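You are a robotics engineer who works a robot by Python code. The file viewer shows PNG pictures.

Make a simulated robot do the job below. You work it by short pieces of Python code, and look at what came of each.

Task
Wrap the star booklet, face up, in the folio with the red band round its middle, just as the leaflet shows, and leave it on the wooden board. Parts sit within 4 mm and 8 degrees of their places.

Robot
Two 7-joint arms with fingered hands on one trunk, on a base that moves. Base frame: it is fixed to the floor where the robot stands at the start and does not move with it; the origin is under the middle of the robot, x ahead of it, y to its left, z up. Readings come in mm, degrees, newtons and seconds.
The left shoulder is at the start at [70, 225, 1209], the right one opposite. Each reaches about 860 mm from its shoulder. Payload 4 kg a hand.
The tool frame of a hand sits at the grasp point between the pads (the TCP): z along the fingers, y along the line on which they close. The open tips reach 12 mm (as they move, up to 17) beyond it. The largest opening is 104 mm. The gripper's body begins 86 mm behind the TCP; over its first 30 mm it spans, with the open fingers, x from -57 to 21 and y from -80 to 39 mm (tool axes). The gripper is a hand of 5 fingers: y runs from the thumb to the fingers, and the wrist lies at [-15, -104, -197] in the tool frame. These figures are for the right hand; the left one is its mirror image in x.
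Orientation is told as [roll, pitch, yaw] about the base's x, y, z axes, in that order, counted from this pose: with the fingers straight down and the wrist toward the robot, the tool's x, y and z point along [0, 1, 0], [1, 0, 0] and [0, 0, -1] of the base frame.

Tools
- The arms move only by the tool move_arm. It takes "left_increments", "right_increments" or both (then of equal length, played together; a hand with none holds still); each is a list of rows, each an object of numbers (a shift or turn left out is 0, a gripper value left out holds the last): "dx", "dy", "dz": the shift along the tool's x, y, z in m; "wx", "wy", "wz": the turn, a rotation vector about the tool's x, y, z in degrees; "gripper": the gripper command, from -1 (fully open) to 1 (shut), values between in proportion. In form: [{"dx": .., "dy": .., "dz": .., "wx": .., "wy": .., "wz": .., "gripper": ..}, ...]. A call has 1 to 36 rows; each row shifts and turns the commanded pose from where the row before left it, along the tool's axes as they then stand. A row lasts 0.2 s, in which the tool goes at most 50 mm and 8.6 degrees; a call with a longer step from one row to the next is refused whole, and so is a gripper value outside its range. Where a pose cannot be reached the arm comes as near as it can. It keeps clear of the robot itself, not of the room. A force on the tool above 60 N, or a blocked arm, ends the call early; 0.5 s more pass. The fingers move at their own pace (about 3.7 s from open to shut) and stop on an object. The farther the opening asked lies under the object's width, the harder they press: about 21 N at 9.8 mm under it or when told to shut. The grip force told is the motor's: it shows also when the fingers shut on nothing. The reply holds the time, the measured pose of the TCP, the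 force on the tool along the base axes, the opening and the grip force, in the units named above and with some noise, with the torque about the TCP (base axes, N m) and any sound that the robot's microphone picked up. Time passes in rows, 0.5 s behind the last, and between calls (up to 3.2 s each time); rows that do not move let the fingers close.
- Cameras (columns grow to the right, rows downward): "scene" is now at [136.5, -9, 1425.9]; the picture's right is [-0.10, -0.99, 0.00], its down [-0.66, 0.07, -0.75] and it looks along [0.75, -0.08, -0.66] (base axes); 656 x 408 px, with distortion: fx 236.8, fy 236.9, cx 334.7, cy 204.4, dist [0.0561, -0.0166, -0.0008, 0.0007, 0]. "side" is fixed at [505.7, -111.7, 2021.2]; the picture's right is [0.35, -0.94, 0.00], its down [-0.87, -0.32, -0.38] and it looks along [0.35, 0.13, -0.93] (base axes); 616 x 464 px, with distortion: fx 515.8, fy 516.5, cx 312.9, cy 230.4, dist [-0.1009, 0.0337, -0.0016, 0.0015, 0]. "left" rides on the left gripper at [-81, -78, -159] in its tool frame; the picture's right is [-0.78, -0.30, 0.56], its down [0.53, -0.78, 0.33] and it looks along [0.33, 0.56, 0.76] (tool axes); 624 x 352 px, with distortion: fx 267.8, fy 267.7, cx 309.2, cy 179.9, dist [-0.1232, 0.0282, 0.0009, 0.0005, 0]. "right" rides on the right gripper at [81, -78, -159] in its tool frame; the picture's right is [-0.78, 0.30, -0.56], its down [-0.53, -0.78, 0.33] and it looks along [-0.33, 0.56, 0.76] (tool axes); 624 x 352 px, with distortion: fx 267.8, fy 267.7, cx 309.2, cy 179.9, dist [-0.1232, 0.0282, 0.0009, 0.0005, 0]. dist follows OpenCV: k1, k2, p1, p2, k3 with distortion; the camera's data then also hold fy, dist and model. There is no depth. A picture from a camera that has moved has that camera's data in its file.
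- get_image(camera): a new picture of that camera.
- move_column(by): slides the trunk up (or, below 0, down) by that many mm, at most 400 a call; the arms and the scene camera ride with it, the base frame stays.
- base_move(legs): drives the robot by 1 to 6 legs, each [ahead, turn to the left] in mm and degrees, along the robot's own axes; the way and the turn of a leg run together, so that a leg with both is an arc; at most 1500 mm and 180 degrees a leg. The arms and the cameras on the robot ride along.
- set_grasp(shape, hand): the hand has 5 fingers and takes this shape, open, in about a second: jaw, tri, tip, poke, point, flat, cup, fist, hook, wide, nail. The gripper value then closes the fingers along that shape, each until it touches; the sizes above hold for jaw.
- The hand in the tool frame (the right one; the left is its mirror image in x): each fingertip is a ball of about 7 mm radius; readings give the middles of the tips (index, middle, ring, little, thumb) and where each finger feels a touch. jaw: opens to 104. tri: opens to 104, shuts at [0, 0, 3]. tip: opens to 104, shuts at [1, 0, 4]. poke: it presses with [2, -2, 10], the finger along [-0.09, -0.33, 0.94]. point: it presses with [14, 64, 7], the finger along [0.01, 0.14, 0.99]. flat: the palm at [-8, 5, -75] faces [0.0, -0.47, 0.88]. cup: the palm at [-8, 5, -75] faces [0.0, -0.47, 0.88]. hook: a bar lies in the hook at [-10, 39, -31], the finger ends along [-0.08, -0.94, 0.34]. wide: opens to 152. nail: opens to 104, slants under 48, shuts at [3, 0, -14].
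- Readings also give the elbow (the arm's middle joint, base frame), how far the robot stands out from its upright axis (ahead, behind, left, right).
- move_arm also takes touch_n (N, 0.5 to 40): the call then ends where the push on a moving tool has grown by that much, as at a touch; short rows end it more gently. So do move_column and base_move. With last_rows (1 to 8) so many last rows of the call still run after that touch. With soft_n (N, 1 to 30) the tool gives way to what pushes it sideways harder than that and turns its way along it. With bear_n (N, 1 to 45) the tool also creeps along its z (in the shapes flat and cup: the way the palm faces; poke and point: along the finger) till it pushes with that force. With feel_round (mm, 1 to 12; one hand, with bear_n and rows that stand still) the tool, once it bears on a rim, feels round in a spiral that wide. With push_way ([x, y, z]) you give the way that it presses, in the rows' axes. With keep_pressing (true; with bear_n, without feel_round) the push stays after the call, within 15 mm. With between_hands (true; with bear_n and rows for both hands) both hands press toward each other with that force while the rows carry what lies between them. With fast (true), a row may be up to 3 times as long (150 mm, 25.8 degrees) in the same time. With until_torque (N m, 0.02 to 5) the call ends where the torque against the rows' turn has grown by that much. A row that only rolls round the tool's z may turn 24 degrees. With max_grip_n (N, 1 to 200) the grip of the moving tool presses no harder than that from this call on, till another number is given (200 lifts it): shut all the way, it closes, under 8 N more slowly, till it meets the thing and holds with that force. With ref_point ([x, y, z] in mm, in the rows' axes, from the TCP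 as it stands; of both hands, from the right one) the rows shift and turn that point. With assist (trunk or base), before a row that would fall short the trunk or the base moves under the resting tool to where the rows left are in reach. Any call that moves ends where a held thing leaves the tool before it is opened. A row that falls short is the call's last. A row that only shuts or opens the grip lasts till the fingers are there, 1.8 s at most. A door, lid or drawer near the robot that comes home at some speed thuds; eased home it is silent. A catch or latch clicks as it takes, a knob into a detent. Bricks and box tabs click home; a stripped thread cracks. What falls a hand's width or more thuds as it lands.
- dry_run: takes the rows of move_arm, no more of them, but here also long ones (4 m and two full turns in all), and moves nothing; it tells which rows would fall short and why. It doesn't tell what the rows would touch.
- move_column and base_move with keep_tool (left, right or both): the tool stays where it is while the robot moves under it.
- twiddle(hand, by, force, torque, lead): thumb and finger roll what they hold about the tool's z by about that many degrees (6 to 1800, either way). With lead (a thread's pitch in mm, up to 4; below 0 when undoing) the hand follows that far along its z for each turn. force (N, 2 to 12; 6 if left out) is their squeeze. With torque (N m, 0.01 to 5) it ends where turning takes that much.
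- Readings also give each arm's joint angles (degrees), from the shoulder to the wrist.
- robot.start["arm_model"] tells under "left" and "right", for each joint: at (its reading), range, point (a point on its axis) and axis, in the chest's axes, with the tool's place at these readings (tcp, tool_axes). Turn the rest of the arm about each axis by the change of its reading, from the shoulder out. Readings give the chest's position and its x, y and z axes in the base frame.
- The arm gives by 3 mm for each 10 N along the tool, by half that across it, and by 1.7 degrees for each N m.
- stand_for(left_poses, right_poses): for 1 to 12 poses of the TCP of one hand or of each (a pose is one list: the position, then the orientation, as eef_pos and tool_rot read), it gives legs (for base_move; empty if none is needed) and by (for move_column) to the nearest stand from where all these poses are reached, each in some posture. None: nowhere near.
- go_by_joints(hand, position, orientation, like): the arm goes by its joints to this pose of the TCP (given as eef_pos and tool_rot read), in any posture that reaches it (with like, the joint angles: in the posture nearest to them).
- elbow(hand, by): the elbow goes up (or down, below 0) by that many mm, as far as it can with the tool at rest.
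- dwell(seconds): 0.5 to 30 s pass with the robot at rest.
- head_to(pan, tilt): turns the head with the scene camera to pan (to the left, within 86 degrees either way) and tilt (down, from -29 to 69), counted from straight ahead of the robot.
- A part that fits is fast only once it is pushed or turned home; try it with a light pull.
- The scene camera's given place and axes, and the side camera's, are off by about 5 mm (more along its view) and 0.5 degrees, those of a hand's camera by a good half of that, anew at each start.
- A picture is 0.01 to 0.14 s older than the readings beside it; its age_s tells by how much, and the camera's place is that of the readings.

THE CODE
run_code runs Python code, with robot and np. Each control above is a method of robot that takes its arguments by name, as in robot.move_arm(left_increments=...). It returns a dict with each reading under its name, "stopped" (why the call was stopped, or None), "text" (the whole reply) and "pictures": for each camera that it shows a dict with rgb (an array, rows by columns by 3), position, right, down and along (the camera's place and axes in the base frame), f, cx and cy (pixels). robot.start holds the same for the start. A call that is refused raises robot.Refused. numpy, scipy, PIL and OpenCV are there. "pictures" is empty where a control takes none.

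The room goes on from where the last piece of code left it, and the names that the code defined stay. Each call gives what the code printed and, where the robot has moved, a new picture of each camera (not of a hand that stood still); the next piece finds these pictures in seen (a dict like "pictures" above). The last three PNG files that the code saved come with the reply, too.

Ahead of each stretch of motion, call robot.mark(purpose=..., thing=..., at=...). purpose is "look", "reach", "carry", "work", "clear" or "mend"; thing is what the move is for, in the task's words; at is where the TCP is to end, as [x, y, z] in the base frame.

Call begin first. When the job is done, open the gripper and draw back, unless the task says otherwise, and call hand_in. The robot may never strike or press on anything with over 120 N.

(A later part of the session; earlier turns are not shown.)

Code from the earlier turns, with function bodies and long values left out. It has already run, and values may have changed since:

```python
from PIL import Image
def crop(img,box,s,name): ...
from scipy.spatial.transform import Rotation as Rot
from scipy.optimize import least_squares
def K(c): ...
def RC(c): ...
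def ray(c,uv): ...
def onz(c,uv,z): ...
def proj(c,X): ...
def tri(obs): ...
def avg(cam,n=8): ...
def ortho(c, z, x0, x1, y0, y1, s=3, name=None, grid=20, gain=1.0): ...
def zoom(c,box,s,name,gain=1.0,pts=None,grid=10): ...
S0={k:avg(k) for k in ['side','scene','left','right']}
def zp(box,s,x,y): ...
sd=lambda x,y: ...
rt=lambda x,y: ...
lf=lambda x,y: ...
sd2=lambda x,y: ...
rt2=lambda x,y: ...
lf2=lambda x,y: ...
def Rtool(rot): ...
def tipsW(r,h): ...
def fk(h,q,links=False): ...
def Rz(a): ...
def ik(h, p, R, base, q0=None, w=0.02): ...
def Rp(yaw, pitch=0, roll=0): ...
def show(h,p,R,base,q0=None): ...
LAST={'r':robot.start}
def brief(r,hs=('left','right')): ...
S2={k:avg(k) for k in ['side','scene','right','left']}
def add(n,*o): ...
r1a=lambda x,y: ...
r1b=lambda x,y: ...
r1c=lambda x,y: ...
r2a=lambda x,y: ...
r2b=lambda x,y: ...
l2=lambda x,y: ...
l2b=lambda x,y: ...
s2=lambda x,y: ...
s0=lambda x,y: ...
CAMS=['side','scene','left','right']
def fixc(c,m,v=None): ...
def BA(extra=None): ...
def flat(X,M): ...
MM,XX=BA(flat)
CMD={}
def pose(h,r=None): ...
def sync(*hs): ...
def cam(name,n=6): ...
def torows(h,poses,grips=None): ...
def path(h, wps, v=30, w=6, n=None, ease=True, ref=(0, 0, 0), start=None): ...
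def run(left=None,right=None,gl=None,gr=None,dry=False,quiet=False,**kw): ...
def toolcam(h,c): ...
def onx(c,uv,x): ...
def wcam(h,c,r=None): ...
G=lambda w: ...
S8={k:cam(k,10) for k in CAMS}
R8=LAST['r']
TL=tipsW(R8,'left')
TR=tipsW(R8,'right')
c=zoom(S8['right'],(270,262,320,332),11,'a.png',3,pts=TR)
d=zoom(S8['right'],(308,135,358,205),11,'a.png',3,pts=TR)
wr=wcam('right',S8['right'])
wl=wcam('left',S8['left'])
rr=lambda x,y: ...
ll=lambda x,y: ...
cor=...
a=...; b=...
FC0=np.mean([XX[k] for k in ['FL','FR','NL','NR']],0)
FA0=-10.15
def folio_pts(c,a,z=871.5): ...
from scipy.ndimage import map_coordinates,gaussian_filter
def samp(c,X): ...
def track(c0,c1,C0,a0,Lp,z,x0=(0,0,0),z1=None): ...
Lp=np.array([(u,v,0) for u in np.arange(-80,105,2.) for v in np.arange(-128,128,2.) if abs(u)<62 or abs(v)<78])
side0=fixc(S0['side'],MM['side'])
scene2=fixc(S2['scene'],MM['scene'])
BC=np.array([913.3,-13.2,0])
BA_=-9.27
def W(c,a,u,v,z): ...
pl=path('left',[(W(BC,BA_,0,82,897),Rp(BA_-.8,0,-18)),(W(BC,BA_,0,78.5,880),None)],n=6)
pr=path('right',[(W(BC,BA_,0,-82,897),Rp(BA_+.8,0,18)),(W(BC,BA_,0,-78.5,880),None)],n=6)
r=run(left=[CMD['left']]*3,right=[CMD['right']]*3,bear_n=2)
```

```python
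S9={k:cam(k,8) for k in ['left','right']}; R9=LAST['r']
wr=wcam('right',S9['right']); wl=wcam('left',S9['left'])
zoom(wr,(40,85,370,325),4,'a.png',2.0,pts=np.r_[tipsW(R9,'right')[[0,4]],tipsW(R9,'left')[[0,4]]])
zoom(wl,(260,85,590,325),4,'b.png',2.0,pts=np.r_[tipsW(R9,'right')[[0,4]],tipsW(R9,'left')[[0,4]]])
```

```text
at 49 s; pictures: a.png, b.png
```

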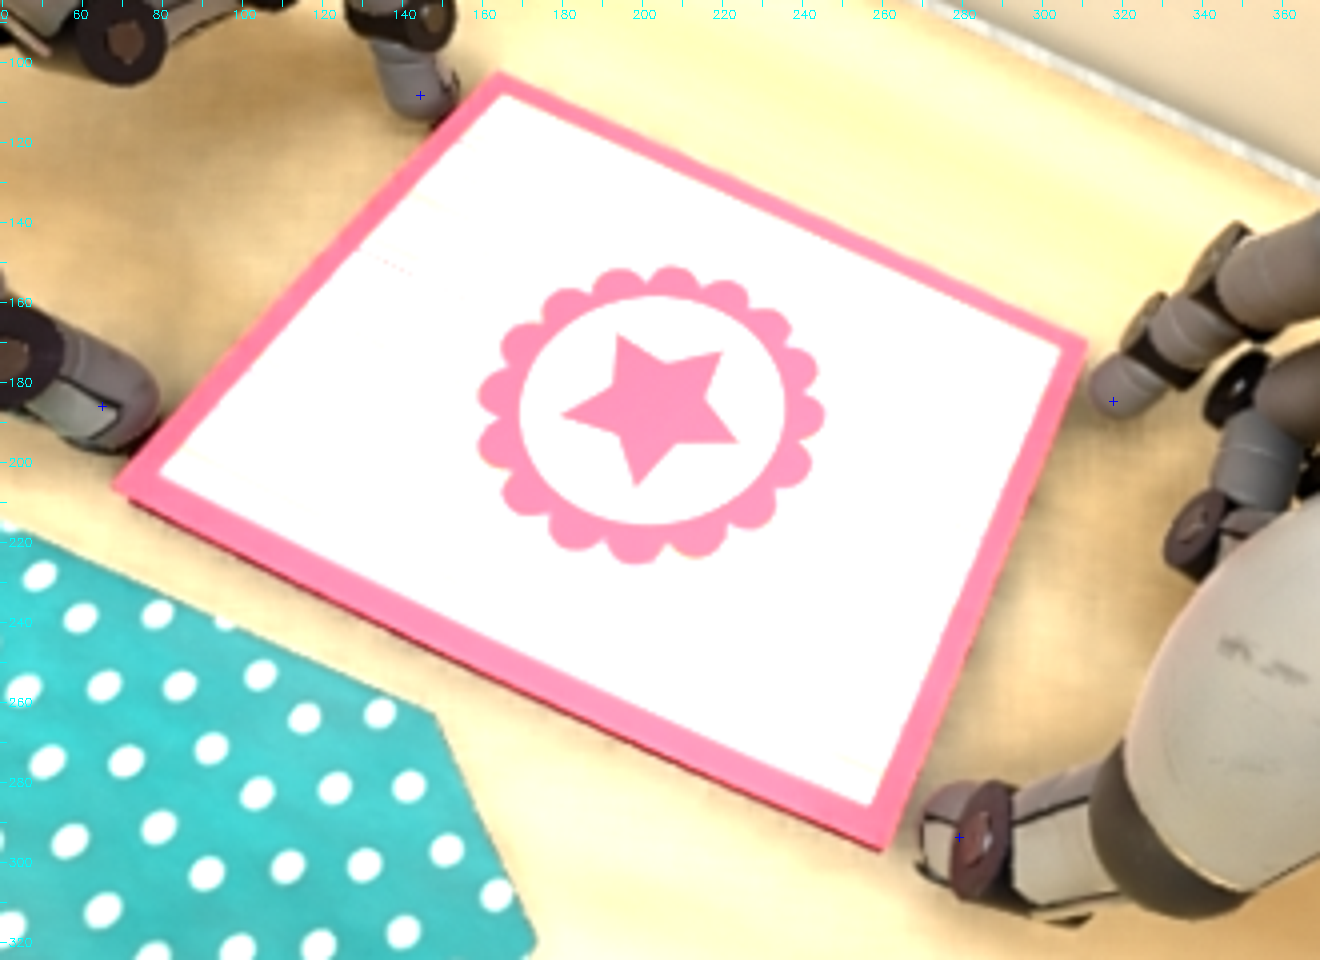

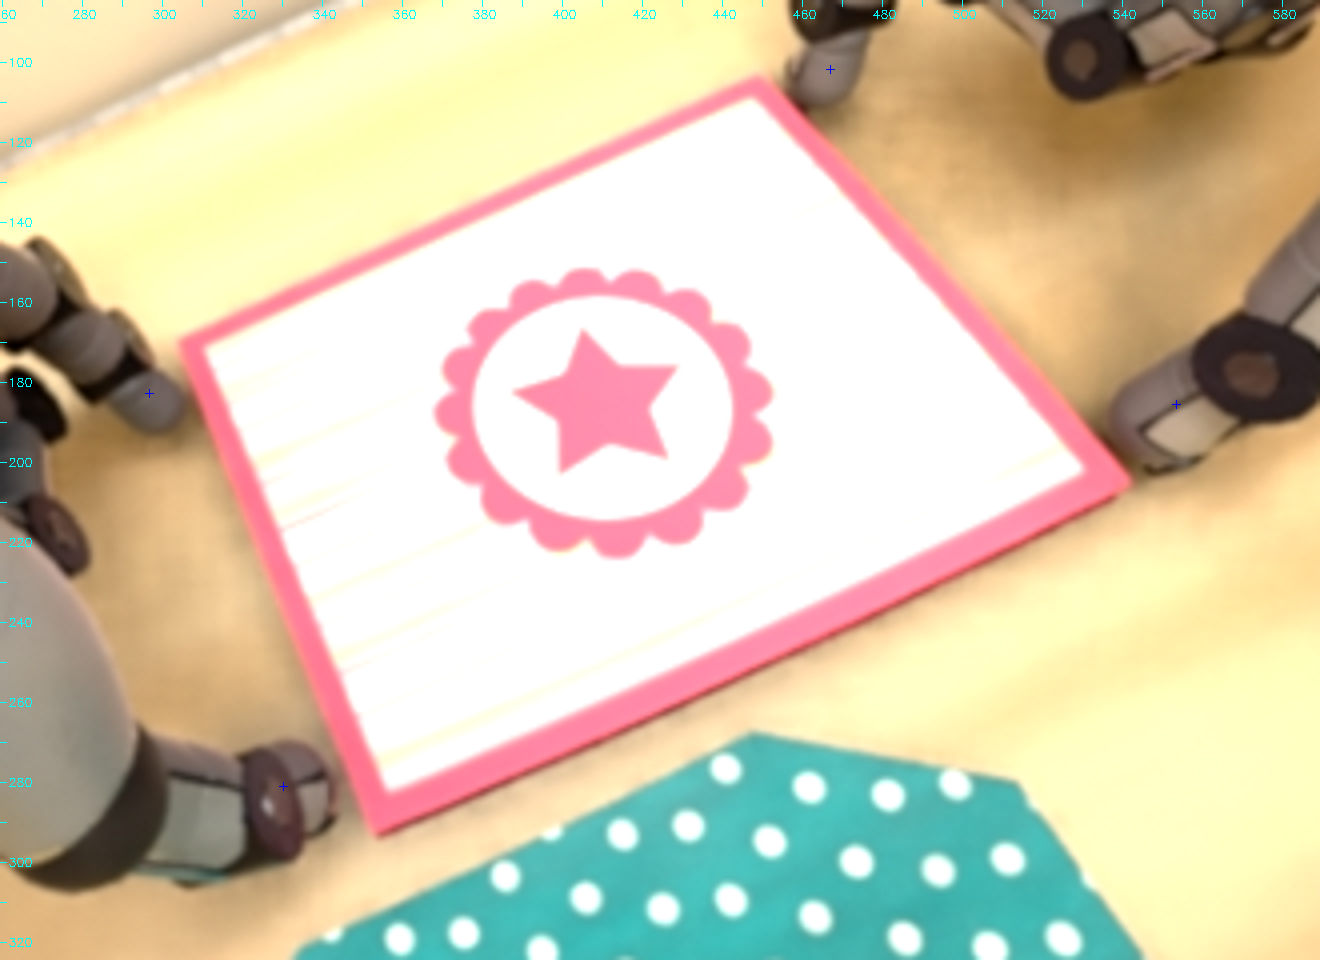

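```python
def pnp(c,uv,L):
    d=ray(c,uv); o=np.array(c['position']); L=np.array(L,float)
    X=onz(c,uv,876.5); ctr=X.mean(0)
    def f(x): return (proj(c,L@Rot.from_euler('xyz',x[3:],degrees=True).as_matrix().T+x[:3])-np.array(uv)).ravel()
    s=least_squares(f,np.r_[ctr,0,0,-9]); return s.x.round(2),np.abs(s.fun).max().round(2)
BL=[(52.5,67.5,0),(52.5,-67.5,0),(-52.5,-67.5,0),(-52.5,67.5,0)]
ur=[zp((40,85),4,*u) for u in [(498,69),(1089,343),(884,849),(111,487)]]; ul=[zp((260,85),4,*u) for u in [(177,342),(760,72),(1133,484),(375,835)]]
for h,c,u in (('right',wr,ur),('left',wl,ul)):
    x,e=pnp(c,u,BL); print(h,x,e,'TCP in booklet frame',((pose(h)[0]-x[:3])@Rz(x[5])).round(1))
```

```text
right [ 9.1314e+02 -1.3440e+01  8.7870e+02  4.8000e-01 -3.0000e-02 -9.4300e+00] 0.02 TCP in booklet frame [ -2.  -78.1   3.7]
left [ 9.1213e+02 -1.2270e+01  8.7384e+02 -4.7000e-01 -2.5000e-01 -9.5100e+00] 0.19 TCP in booklet frame [ 0.1 78.7  7.2]
at 49 s; pictures: none, as the robot has not moved
```

```python
BA_=-9.45
pl,Rl=CMD['left']; pr,Rr=CMD['right']
dl=Rz(BA_)@[0,-2.5,0.3]; dr=Rz(BA_)@[2.3,2,0]
r=run(left=[(pl+dl/2,Rl),(pl+dl,Rl)],right=[(pr+Rz(BA_)@[2,.5,0],Rr),(pr+dr,Rr)],quiet=True)
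pr,Rr=CMD['right']; refp=Rr.T@(np.array([912.8,-13,874])-pr)
r=run(left=[CMD['left']]*4,right=[CMD['right']]*4,bear_n=5,between_hands=True,ref_point=[float(x) for x in refp]); sync()
print(r['text'][-500:])
```

```text
t 50.7 stopped None {'left_mean force': [0.28, 2.35, 1.56], 'left_touch': [[-2.3, 44.3, 7.3], None, None, None, [-1.1, -45.9, 8.1]], 'right_mean force': [-1.5, -3.08, 3.41], 'right_touch': [[3.2, 43.0, 7.1], None, None, None, [-3.7, -44.8, 10.2]], "left joints allow a turn about the tool's z of": [60.0, -90.0], "right joints allow a turn about the tool's z of": [100.0, -100.0]}
  left [923.8, 59.0, 881.5] [-17.8, 0.1, -9.8] F [-0.1, 4.0, 3.2] T [0.03, 0.02, 0.04] w 73.1 gf 1.8 nail
    q [65.3, 23.8, -72.8, 68.1, 58.6, -47.9, 40.7] elb [593.8, 343.7, 1086.3] tips [[0.5, 43.3, 4.4], [8.2, -2.4, -47.7], [25.5, -6.9, -57.3], [37.5, -7.9, -62.9], [1.5, -44.5, 3.1]]
  right [902.5, -86.7, 881.5] [18.0, 0.1, -8.7] F [0.4, -3.9, 3.4] T [-0.03, 0.16, -0.06] w 72.0 gf 4.4 nail
    q [44.0, 17.8, -40.4, 81.8, 24.5, -69.2, 51.8] elb [541.9, -313.0, 992.6] tips [[-0.6, 41.8, 4.7], [-8.2, -2.8, -49.0], [-25.4, -7.0, -56.6], [-36.9, -7.9, -63.2], [-1.6, -42.9, 3.4]]
joint angles: [44.0, 17.8, -40.4, 81.8, 24.5, -69.2, 51.8]
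right_elbow: [541.9, -313.0, 992.6]
left joints allow a turn about the tool's z of: [60.0, -90.0]
right joints allow a turn about the tool's z of: [100.0, -100.0]
trunk travel left (down, up): [-704.0, 236.0]
robot x, y, heading: [235.0, -1.6, -0.0]
stands out: [744.0, 270.0, 418.0, 392.0]
chest position: [236.1, 0.2, 1208.2]
chest axes: [[1.0, 0.0012, 0.0007], [-0.0012, 1.0, 0.0001], [-0.0007, -0.0001, 1.0]]
head pan, tilt: [-5.9, 41.4]
at 51 s; pictures: scene, right, left, side
```

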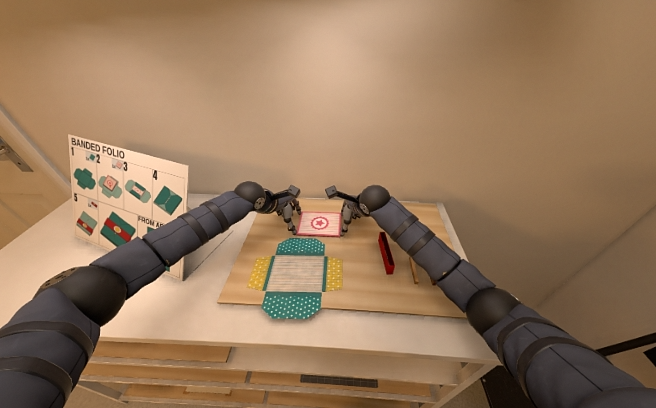

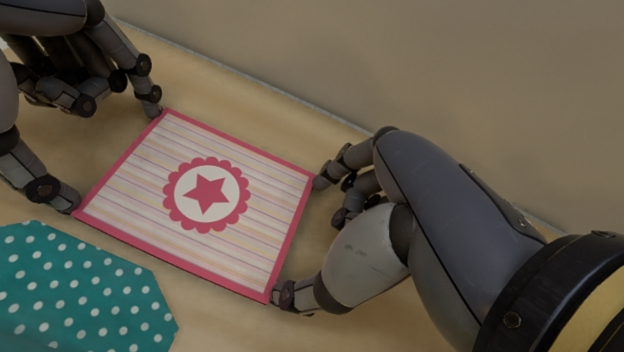

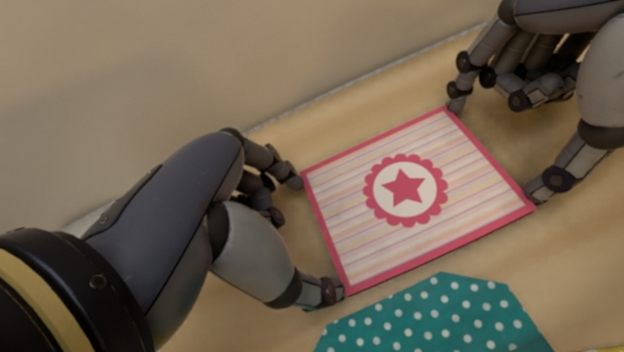

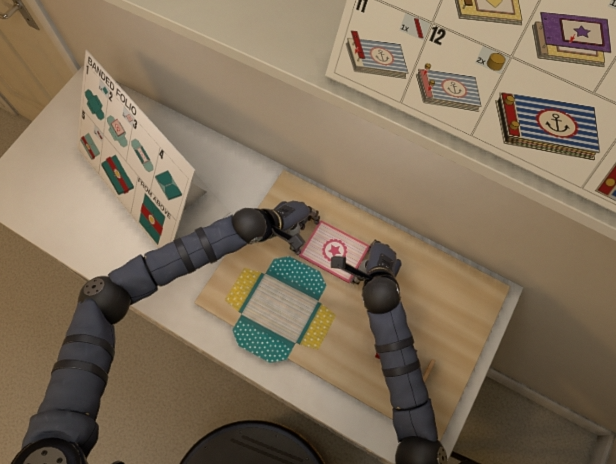

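```python
robot.mark(purpose='carry',thing='star booklet',at=[731,-15,883])
def both(ds,c=None,angs=None):
    out={}
    for h in ('left','right'):
        p,R=CMD[h]; L=[]
        for i,d in enumerate(ds):
            Q=Rz(angs[i]) if angs is not None else np.eye(3); cc=np.zeros(3) if c is None else np.array(c,float)
            L.append((cc+Q@(p-cc)+np.array(d,float),Q@R))
        out[h]=L
    return out
def midref():
    pr,Rr=CMD['right']; m=(CMD['left'][0]+pr)/2-[0,0,5]; return [float(x) for x in Rr.T@(m-pr)]
r=run(**both([(0,0,z) for z in (1.5,4,7,9)]),bear_n=6,between_hands=True,ref_point=midref()); sync()
S10={k:cam(k,3) for k in ['left','right']}
zoom(S10['right'],(40,85,370,325),4,'a.png',2.0)
```

```text
t 52.0 stopped None {'left_touch': [[-3.6, 43.3, 7.3], None, None, None, [-2.3, -47.4, 11.2]], 'right_touch': [[2.7, 44.0, 6.7], None, None, None, [1.7, -47.9, 11.2]], "left joints allow a turn about the tool's z of": [60.0, -90.0], "right joints allow a turn about the tool's z of": [100.0, -100.0]}
  left [924.5, 57.4, 887.1] [-17.7, 0.3, -9.7] F [0.7, 6.4, -0.3] T [0.02, -0.02, 0.12] w 71.8 gf 0.1 nail
    q [65.9, 23.9, -72.6, 68.9, 58.4, -49.1, 41.5] elb [595.1, 344.6, 1084.9] tips [[0.5, 43.3, 4.4], [8.8, -3.8, -48.8], [25.5, -6.9, -57.3], [36.2, -8.3, -63.9], [1.8, -43.8, 3.0]]
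  right [903.3, -84.9, 886.5] [17.9, 0.3, -8.9] F [-1.0, -4.5, -0.3] T [0.0, 0.01, -0.12] w 73.0 gf 0.4 nail
    q [44.4, 17.6, -40.3, 82.4, 24.5, -70.3, 52.1] elb [540.9, -314.2, 989.6] tips [[-1.3, 42.7, 3.8], [-9.0, -4.4, -49.1], [-25.4, -7.0, -56.6], [-35.7, -7.6, -63.1], [-1.6, -42.9, 3.4]]
at 52 s; pictures: scene, right, left, side, a.png
```

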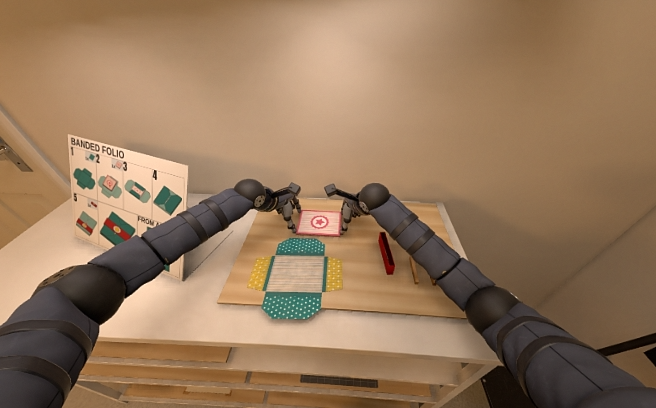

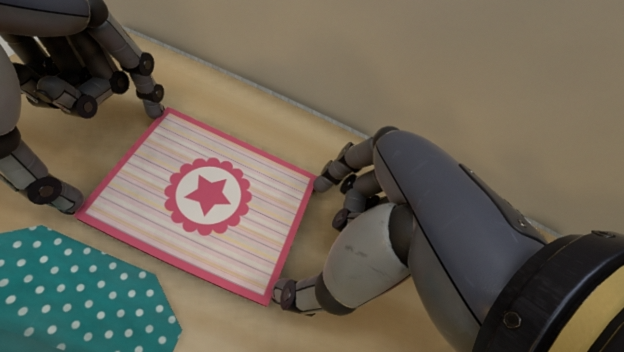

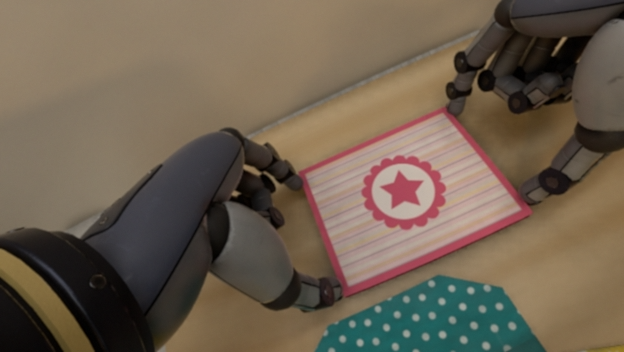

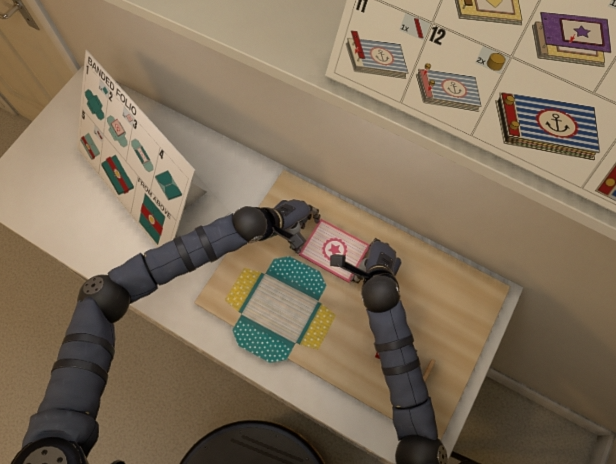

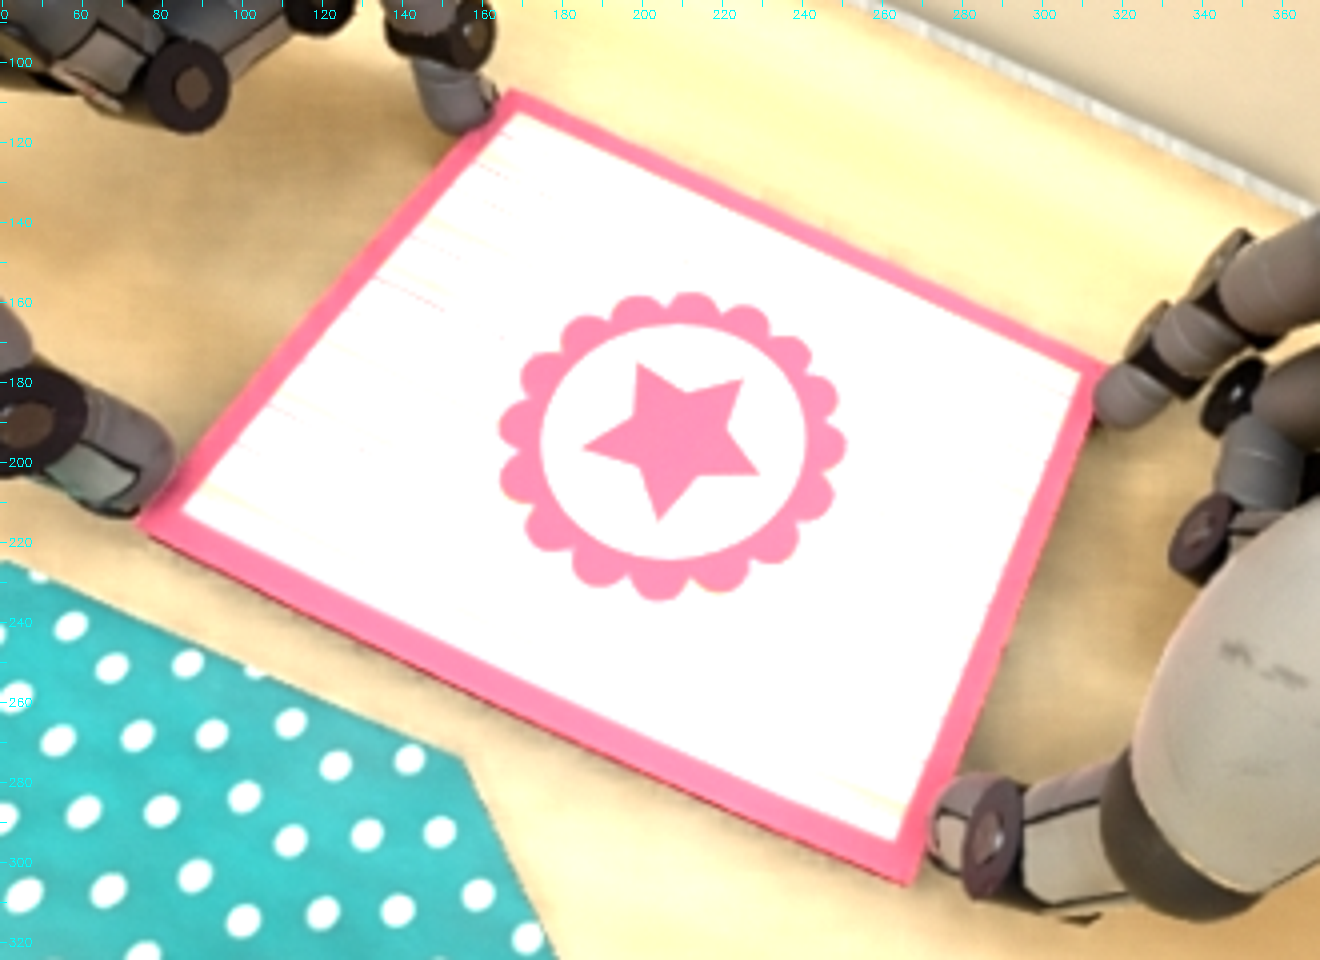

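```python
x,e=pnp(wcam('right',S10['right']),[zp((40,85),4,*u) for u in [(509,86),(1109,367),(907,885),(135,524)]],BL); print(x,e)
def carry2(D,ang,n,c,dzs=None,force=6,**kw):
    t=np.arange(n+1)/n; s=t*t*(3-2*t) if n>2 else t; args={}
    Ds=np.outer(s,D)
    if dzs is not None: Ds[1:,2]+=dzs
    pr,Rr=CMD['right']; refp=[float(v) for v in Rr.T@(np.array(c)-pr)]
    for h in ('left','right'):
        R=CMD[h][1]; rows=[]
        for i in range(n):
            Ri=Rz(ang*s[i])@R; d=Ri.T@(Ds[i+1]-Ds[i])/1000; w=Ri.T@[0,0,ang*(s[i+1]-s[i])]
            rows.append(dict(zip(['dx','dy','dz','wx','wy','wz'],[float(v) for v in np.r_[d,w]])))
        args[h+'_increments']=rows
    r=robot.move_arm(**args,bear_n=force,between_hands=True,ref_point=refp,**kw); brief(r); sync(); return r
FC=np.array([740.4,57.9,0]); FA=-7.33
D=np.r_[FC[:2]-[913.6,-13.4],0]
rr_=run(**both([D*i/8 for i in range(1,9)]),dry=True)
if 'every row is in reach' in rr_['text']:
    r=carry2(D,FA-x[5],12,[913.6,-13.4,881],dzs=[2,3]+[3]*10)
    S11={k:cam(k,4) for k in CAMS}
    zoom(S11['right'],(20,75,370,335),4,'a.png',1.8); zoom(S11['left'],(250,75,600,335),4,'b.png',1.8)
```

```text
[914.43 -13.33 881.18   0.95  -1.94  -9.77] 0.57
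every row is in reach
left fingertips at the last pose, as now bent (base frame): [[793.0, 119.0, 884.0], [751.0, 151.0, 932.0], [751.0, 169.0, 935.0], [753.0, 181.0, 937.0], [708.0, 136.0, 885.0]]
right fingertips at the last pose, as now bent (base frame): [[772.0, -18.0, 884.0], [722.0, -33.0, 932.0], [717.0, -50.0, 935.0], [714.0, -63.0, 937.0], [687.0, -4.0, 886.0]]
t 54.4 stopped stopped in row 10 (right hand): the held thing left the tool; the commanded pose is now the measured one {'left_touch': [[-4.5, 44.8, 7.6], None, None, None, None], 'right_touch': [[4.3, 46.0, 7.5], None, None, None, None], "left joints allow a turn about the tool's z of": [190.0, -140.0], "right joints allow a turn about the tool's z of": [50.0, -220.0], 'stopped in row 10 (right hand)': 'the held thing left the tool; the commanded pose is now the measured one'}
  left [801.5, 108.8, 888.6] [-17.7, 0.2, -7.7] F [0.8, 3.8, -0.3] T [0.06, 0.02, 0.14] w 72.6 gf 0.0 nail
    q [55.9, 44.6, -69.9, 104.9, 45.7, -55.4, 60.1] elb [516.4, 445.4, 1075.5] tips [[-0.1, 44.0, 4.1], [9.3, -4.0, -46.8], [25.4, -7.1, -56.3], [36.1, -8.6, -61.9], [-0.4, -45.2, 2.9]]
  right [784.7, -36.4, 888.8] [18.0, 0.4, -7.8] F [0.2, -3.0, -0.1] T [0.0, 0.09, -0.11] w 71.8 gf 0.0 nail
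    q [32.6, 18.7, -43.6, 108.3, 15.1, -83.5, 63.0] elb [492.0, -318.3, 950.0] tips [[0.3, 45.3, 4.0], [-8.9, -4.2, -46.6], [-24.2, -7.2, -55.4], [-37.1, -8.2, -62.0], [-0.5, -45.5, 3.4]]
at 54 s; pictures: scene, right, left, side, a.png, b.png
```

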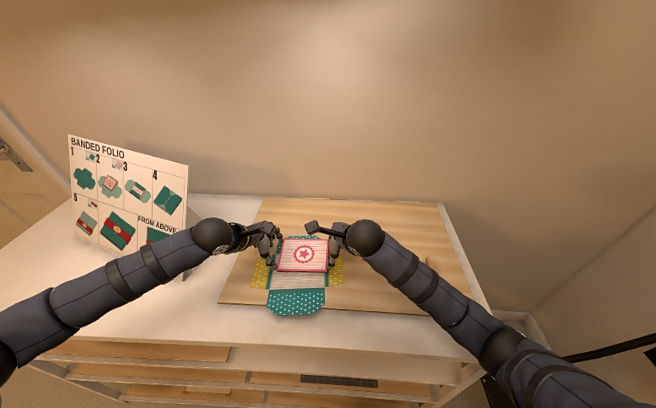

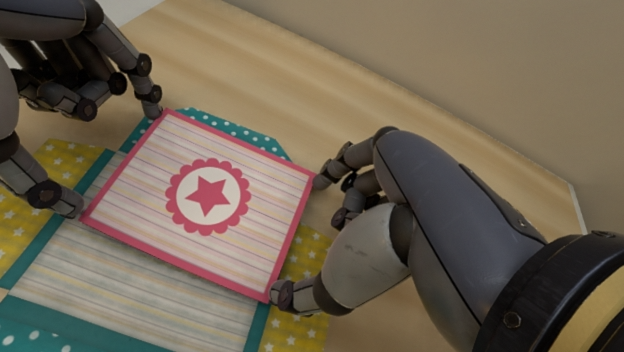

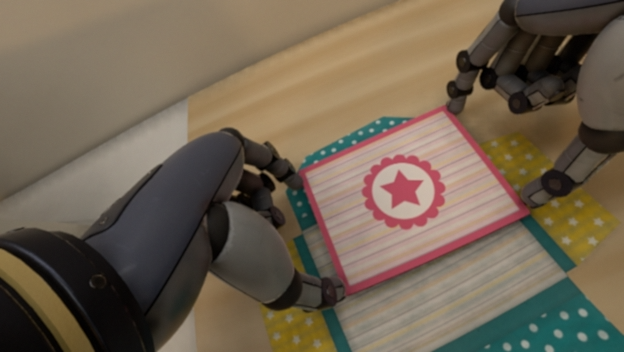

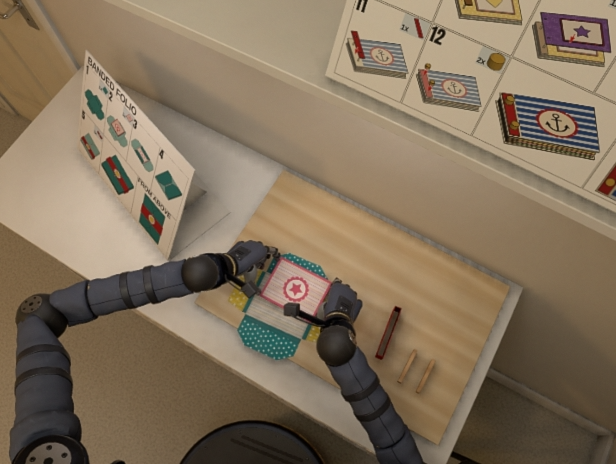

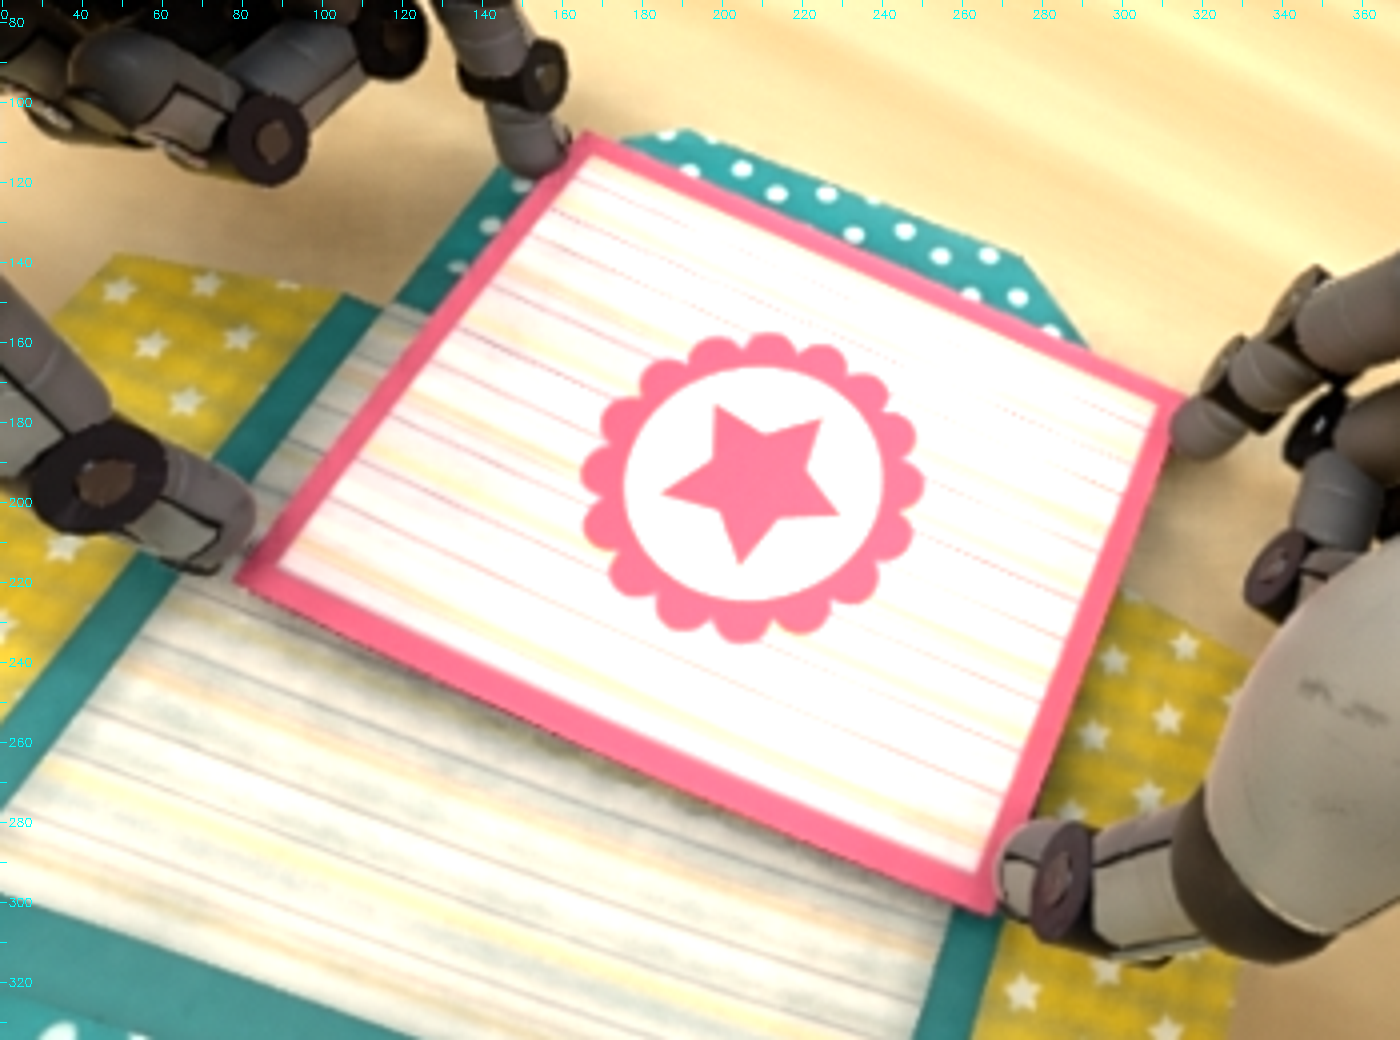

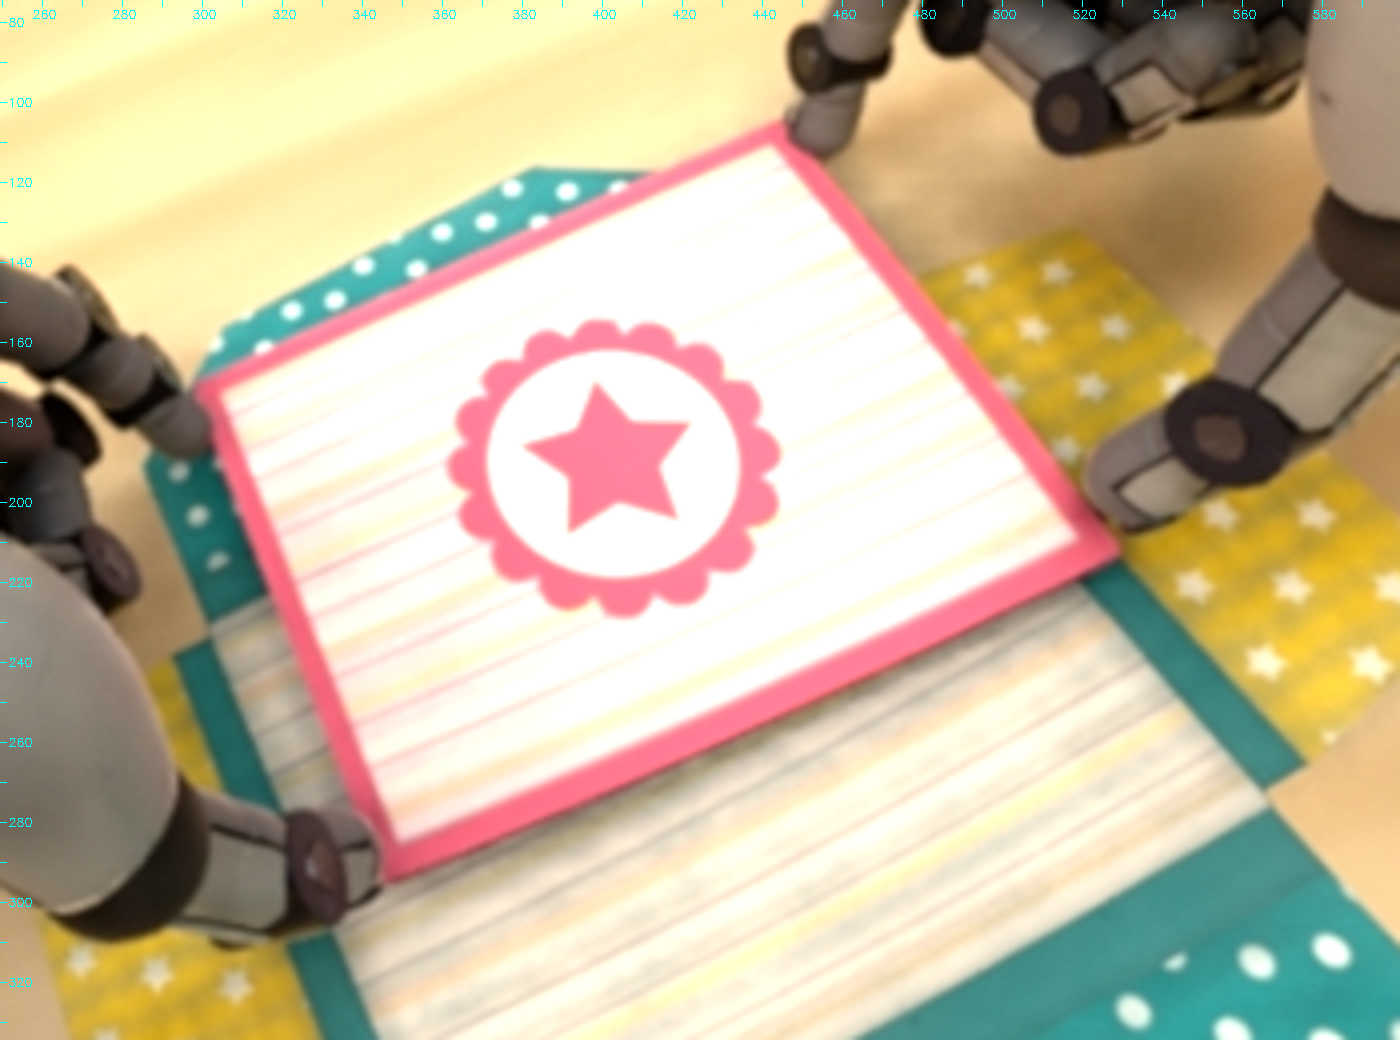

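```python
wr=wcam('right',S11['right']); wl=wcam('left',S11['left'])
rr=lambda x,y:zp((20,75),4,x,y); ll=lambda x,y:zp((250,75),4,x,y)
xb1=pnp(wr,[rr(*u) for u in [(583,129),(1188,399),(991,916),(234,579)]],BL); xb2=pnp(wl,[ll(*u) for u in [(193,384),(780,118),(1125,549),(383,882)]],BL)
print(xb1,xb2)
xf1=pnp(wr,[rr(*u) for u in [(685,128),(1021,255),(113,254),(387,300)]],[(119.3,40,0),(119.3,-40,0),(44,121.3,0),(54.5,70,0)])
xf2=pnp(wl,[ll(*u) for u in [(536,166),(1079,227),(210,624),(1271,799),(141,470),(219,328)]],[(119.3,-40,0),(44,-121.3,0),(54.5,70,0),(-54.5,-70,0),(96,70,0),(119.3,40,0)])
print(xf1,xf2)
print(onz(wl,[ll(*u) for u in [(536,166),(1079,227),(210,624),(1271,799),(141,470),(219,328)]],868.5).round(1))
print(onz(wr,[rr(*u) for u in [(685,128),(1021,255),(113,254),(387,300)]],872.5).round(1))
Lq=Lp[(Lp[:,0]<-10)]; Lq=np.r_[Lq,[(u,v,0) for u in np.arange(-115,-80,2.) for v in np.arange(-45,45,2.)]]
print(track(scene2,S11['scene'],FC0,FA0,Lq,871.5,(3,-3,5)),track(side0,S11['side'],FC0,FA0,Lq,871.5,(3,-3,5)))
```

```text
(array([ 7.9525e+02,  3.5450e+01,  8.8075e+02,  6.2000e-01, -4.4900e+00,
       -7.7700e+00]), np.float64(0.82)) (array([ 7.9358e+02,  3.5960e+01,  8.7870e+02, -2.9000e-01, -3.7400e+00,
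       -7.5600e+00]), np.float64(0.29))
(array([ 7.5291e+02,  5.0680e+01,  8.7169e+02, -2.3000e-01, -6.8000e-01,
       -3.7200e+00]), np.float64(0.47)) (array([ 7.5036e+02,  5.0800e+01,  8.6937e+02,  5.4000e-01, -8.0000e-01,
       -3.3700e+00]), np.float64(1.36))
[[868.5   2.4 868.5]
 [786.6 -73.3 868.5]
 [810.7 117.3 868.5]
 [692.2 -15.7 868.5]
 [851.3 115.9 868.5]
 [874.6  84.9 868.5]]
[[875.   83.2 872.5]
 [869.7   2.9 872.5]
 [804.1 168.  872.5]
 [812.  116.9 872.5]]
(array([750.04,  51.89,  -3.85]), np.float64(1.7)) (array([749.28,  53.19,  -3.69]), np.float64(2.97))
at 54 s; pictures: none, as the robot has not moved
```

```python
robot.mark(purpose='mend',thing='star booklet',at=[788,-37,880])
U=Rz(-7.7)@[1,0,0]
r=run(**both([U*1+[0,0,-2],U*2.2+[0,0,-4],U*3+[0,0,-6]]),gl=G(67),gr=G(67),bear_n=4,between_hands=True,ref_point=midref()); sync()
print(tipsW(r,'left')[[0,4]].round(1),tipsW(r,'right')[[0,4]].round(1))
S12={k:cam(k,3) for k in ['left','right']}
zoom(S12['right'],(20,75,370,335),4,'a.png',1.8); zoom(S12['left'],(250,75,600,335),4,'b.png',1.8)
```

```text
t 55.5 stopped None {'left_touch': [[-2.0, 33.1, 11.6], None, None, None, None], 'right_touch': [[1.3, 32.3, 11.3], None, None, None, [0.8, -35.8, 11.4]], "left joints allow a turn about the tool's z of": [190.0, -140.0], "right joints allow a turn about the tool's z of": [50.0, -220.0]}
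  left [802.6, 110.1, 884.3] [-17.6, 0.0, -7.7] F [1.0, 3.9, -0.2] T [0.05, -0.02, 0.11] w 71.2 gf 8.3 nail
    q [55.5, 44.0, -70.0, 103.7, 45.3, -54.7, 59.8] elb [518.6, 441.5, 1072.0] tips [[1.4, 31.6, 4.8], [8.8, -3.0, -53.0], [24.0, -7.1, -62.2], [36.7, -7.2, -67.2], [-1.0, -29.4, -1.7]]
  right [785.2, -34.6, 886.3] [18.2, 0.1, -7.4] F [-1.4, -4.6, 5.7] T [-0.03, 0.18, 0.01] w 70.9 gf 8.1 nail
    q [32.6, 18.6, -43.5, 107.4, 15.3, -82.4, 62.5] elb [492.0, -318.3, 950.0] tips [[-1.2, 30.8, 3.6], [-9.5, -3.5, -52.2], [-24.3, -6.7, -60.9], [-36.2, -7.2, -66.5], [-0.2, -32.3, 2.3]]
[[833.9 105.8 879.3]
 [773.4 113.6 886.2]] [[815.7 -38.6 882.5]
 [753.2 -29.9 884.1]]
at 55 s; pictures: scene, left, side, a.png, b.png
```

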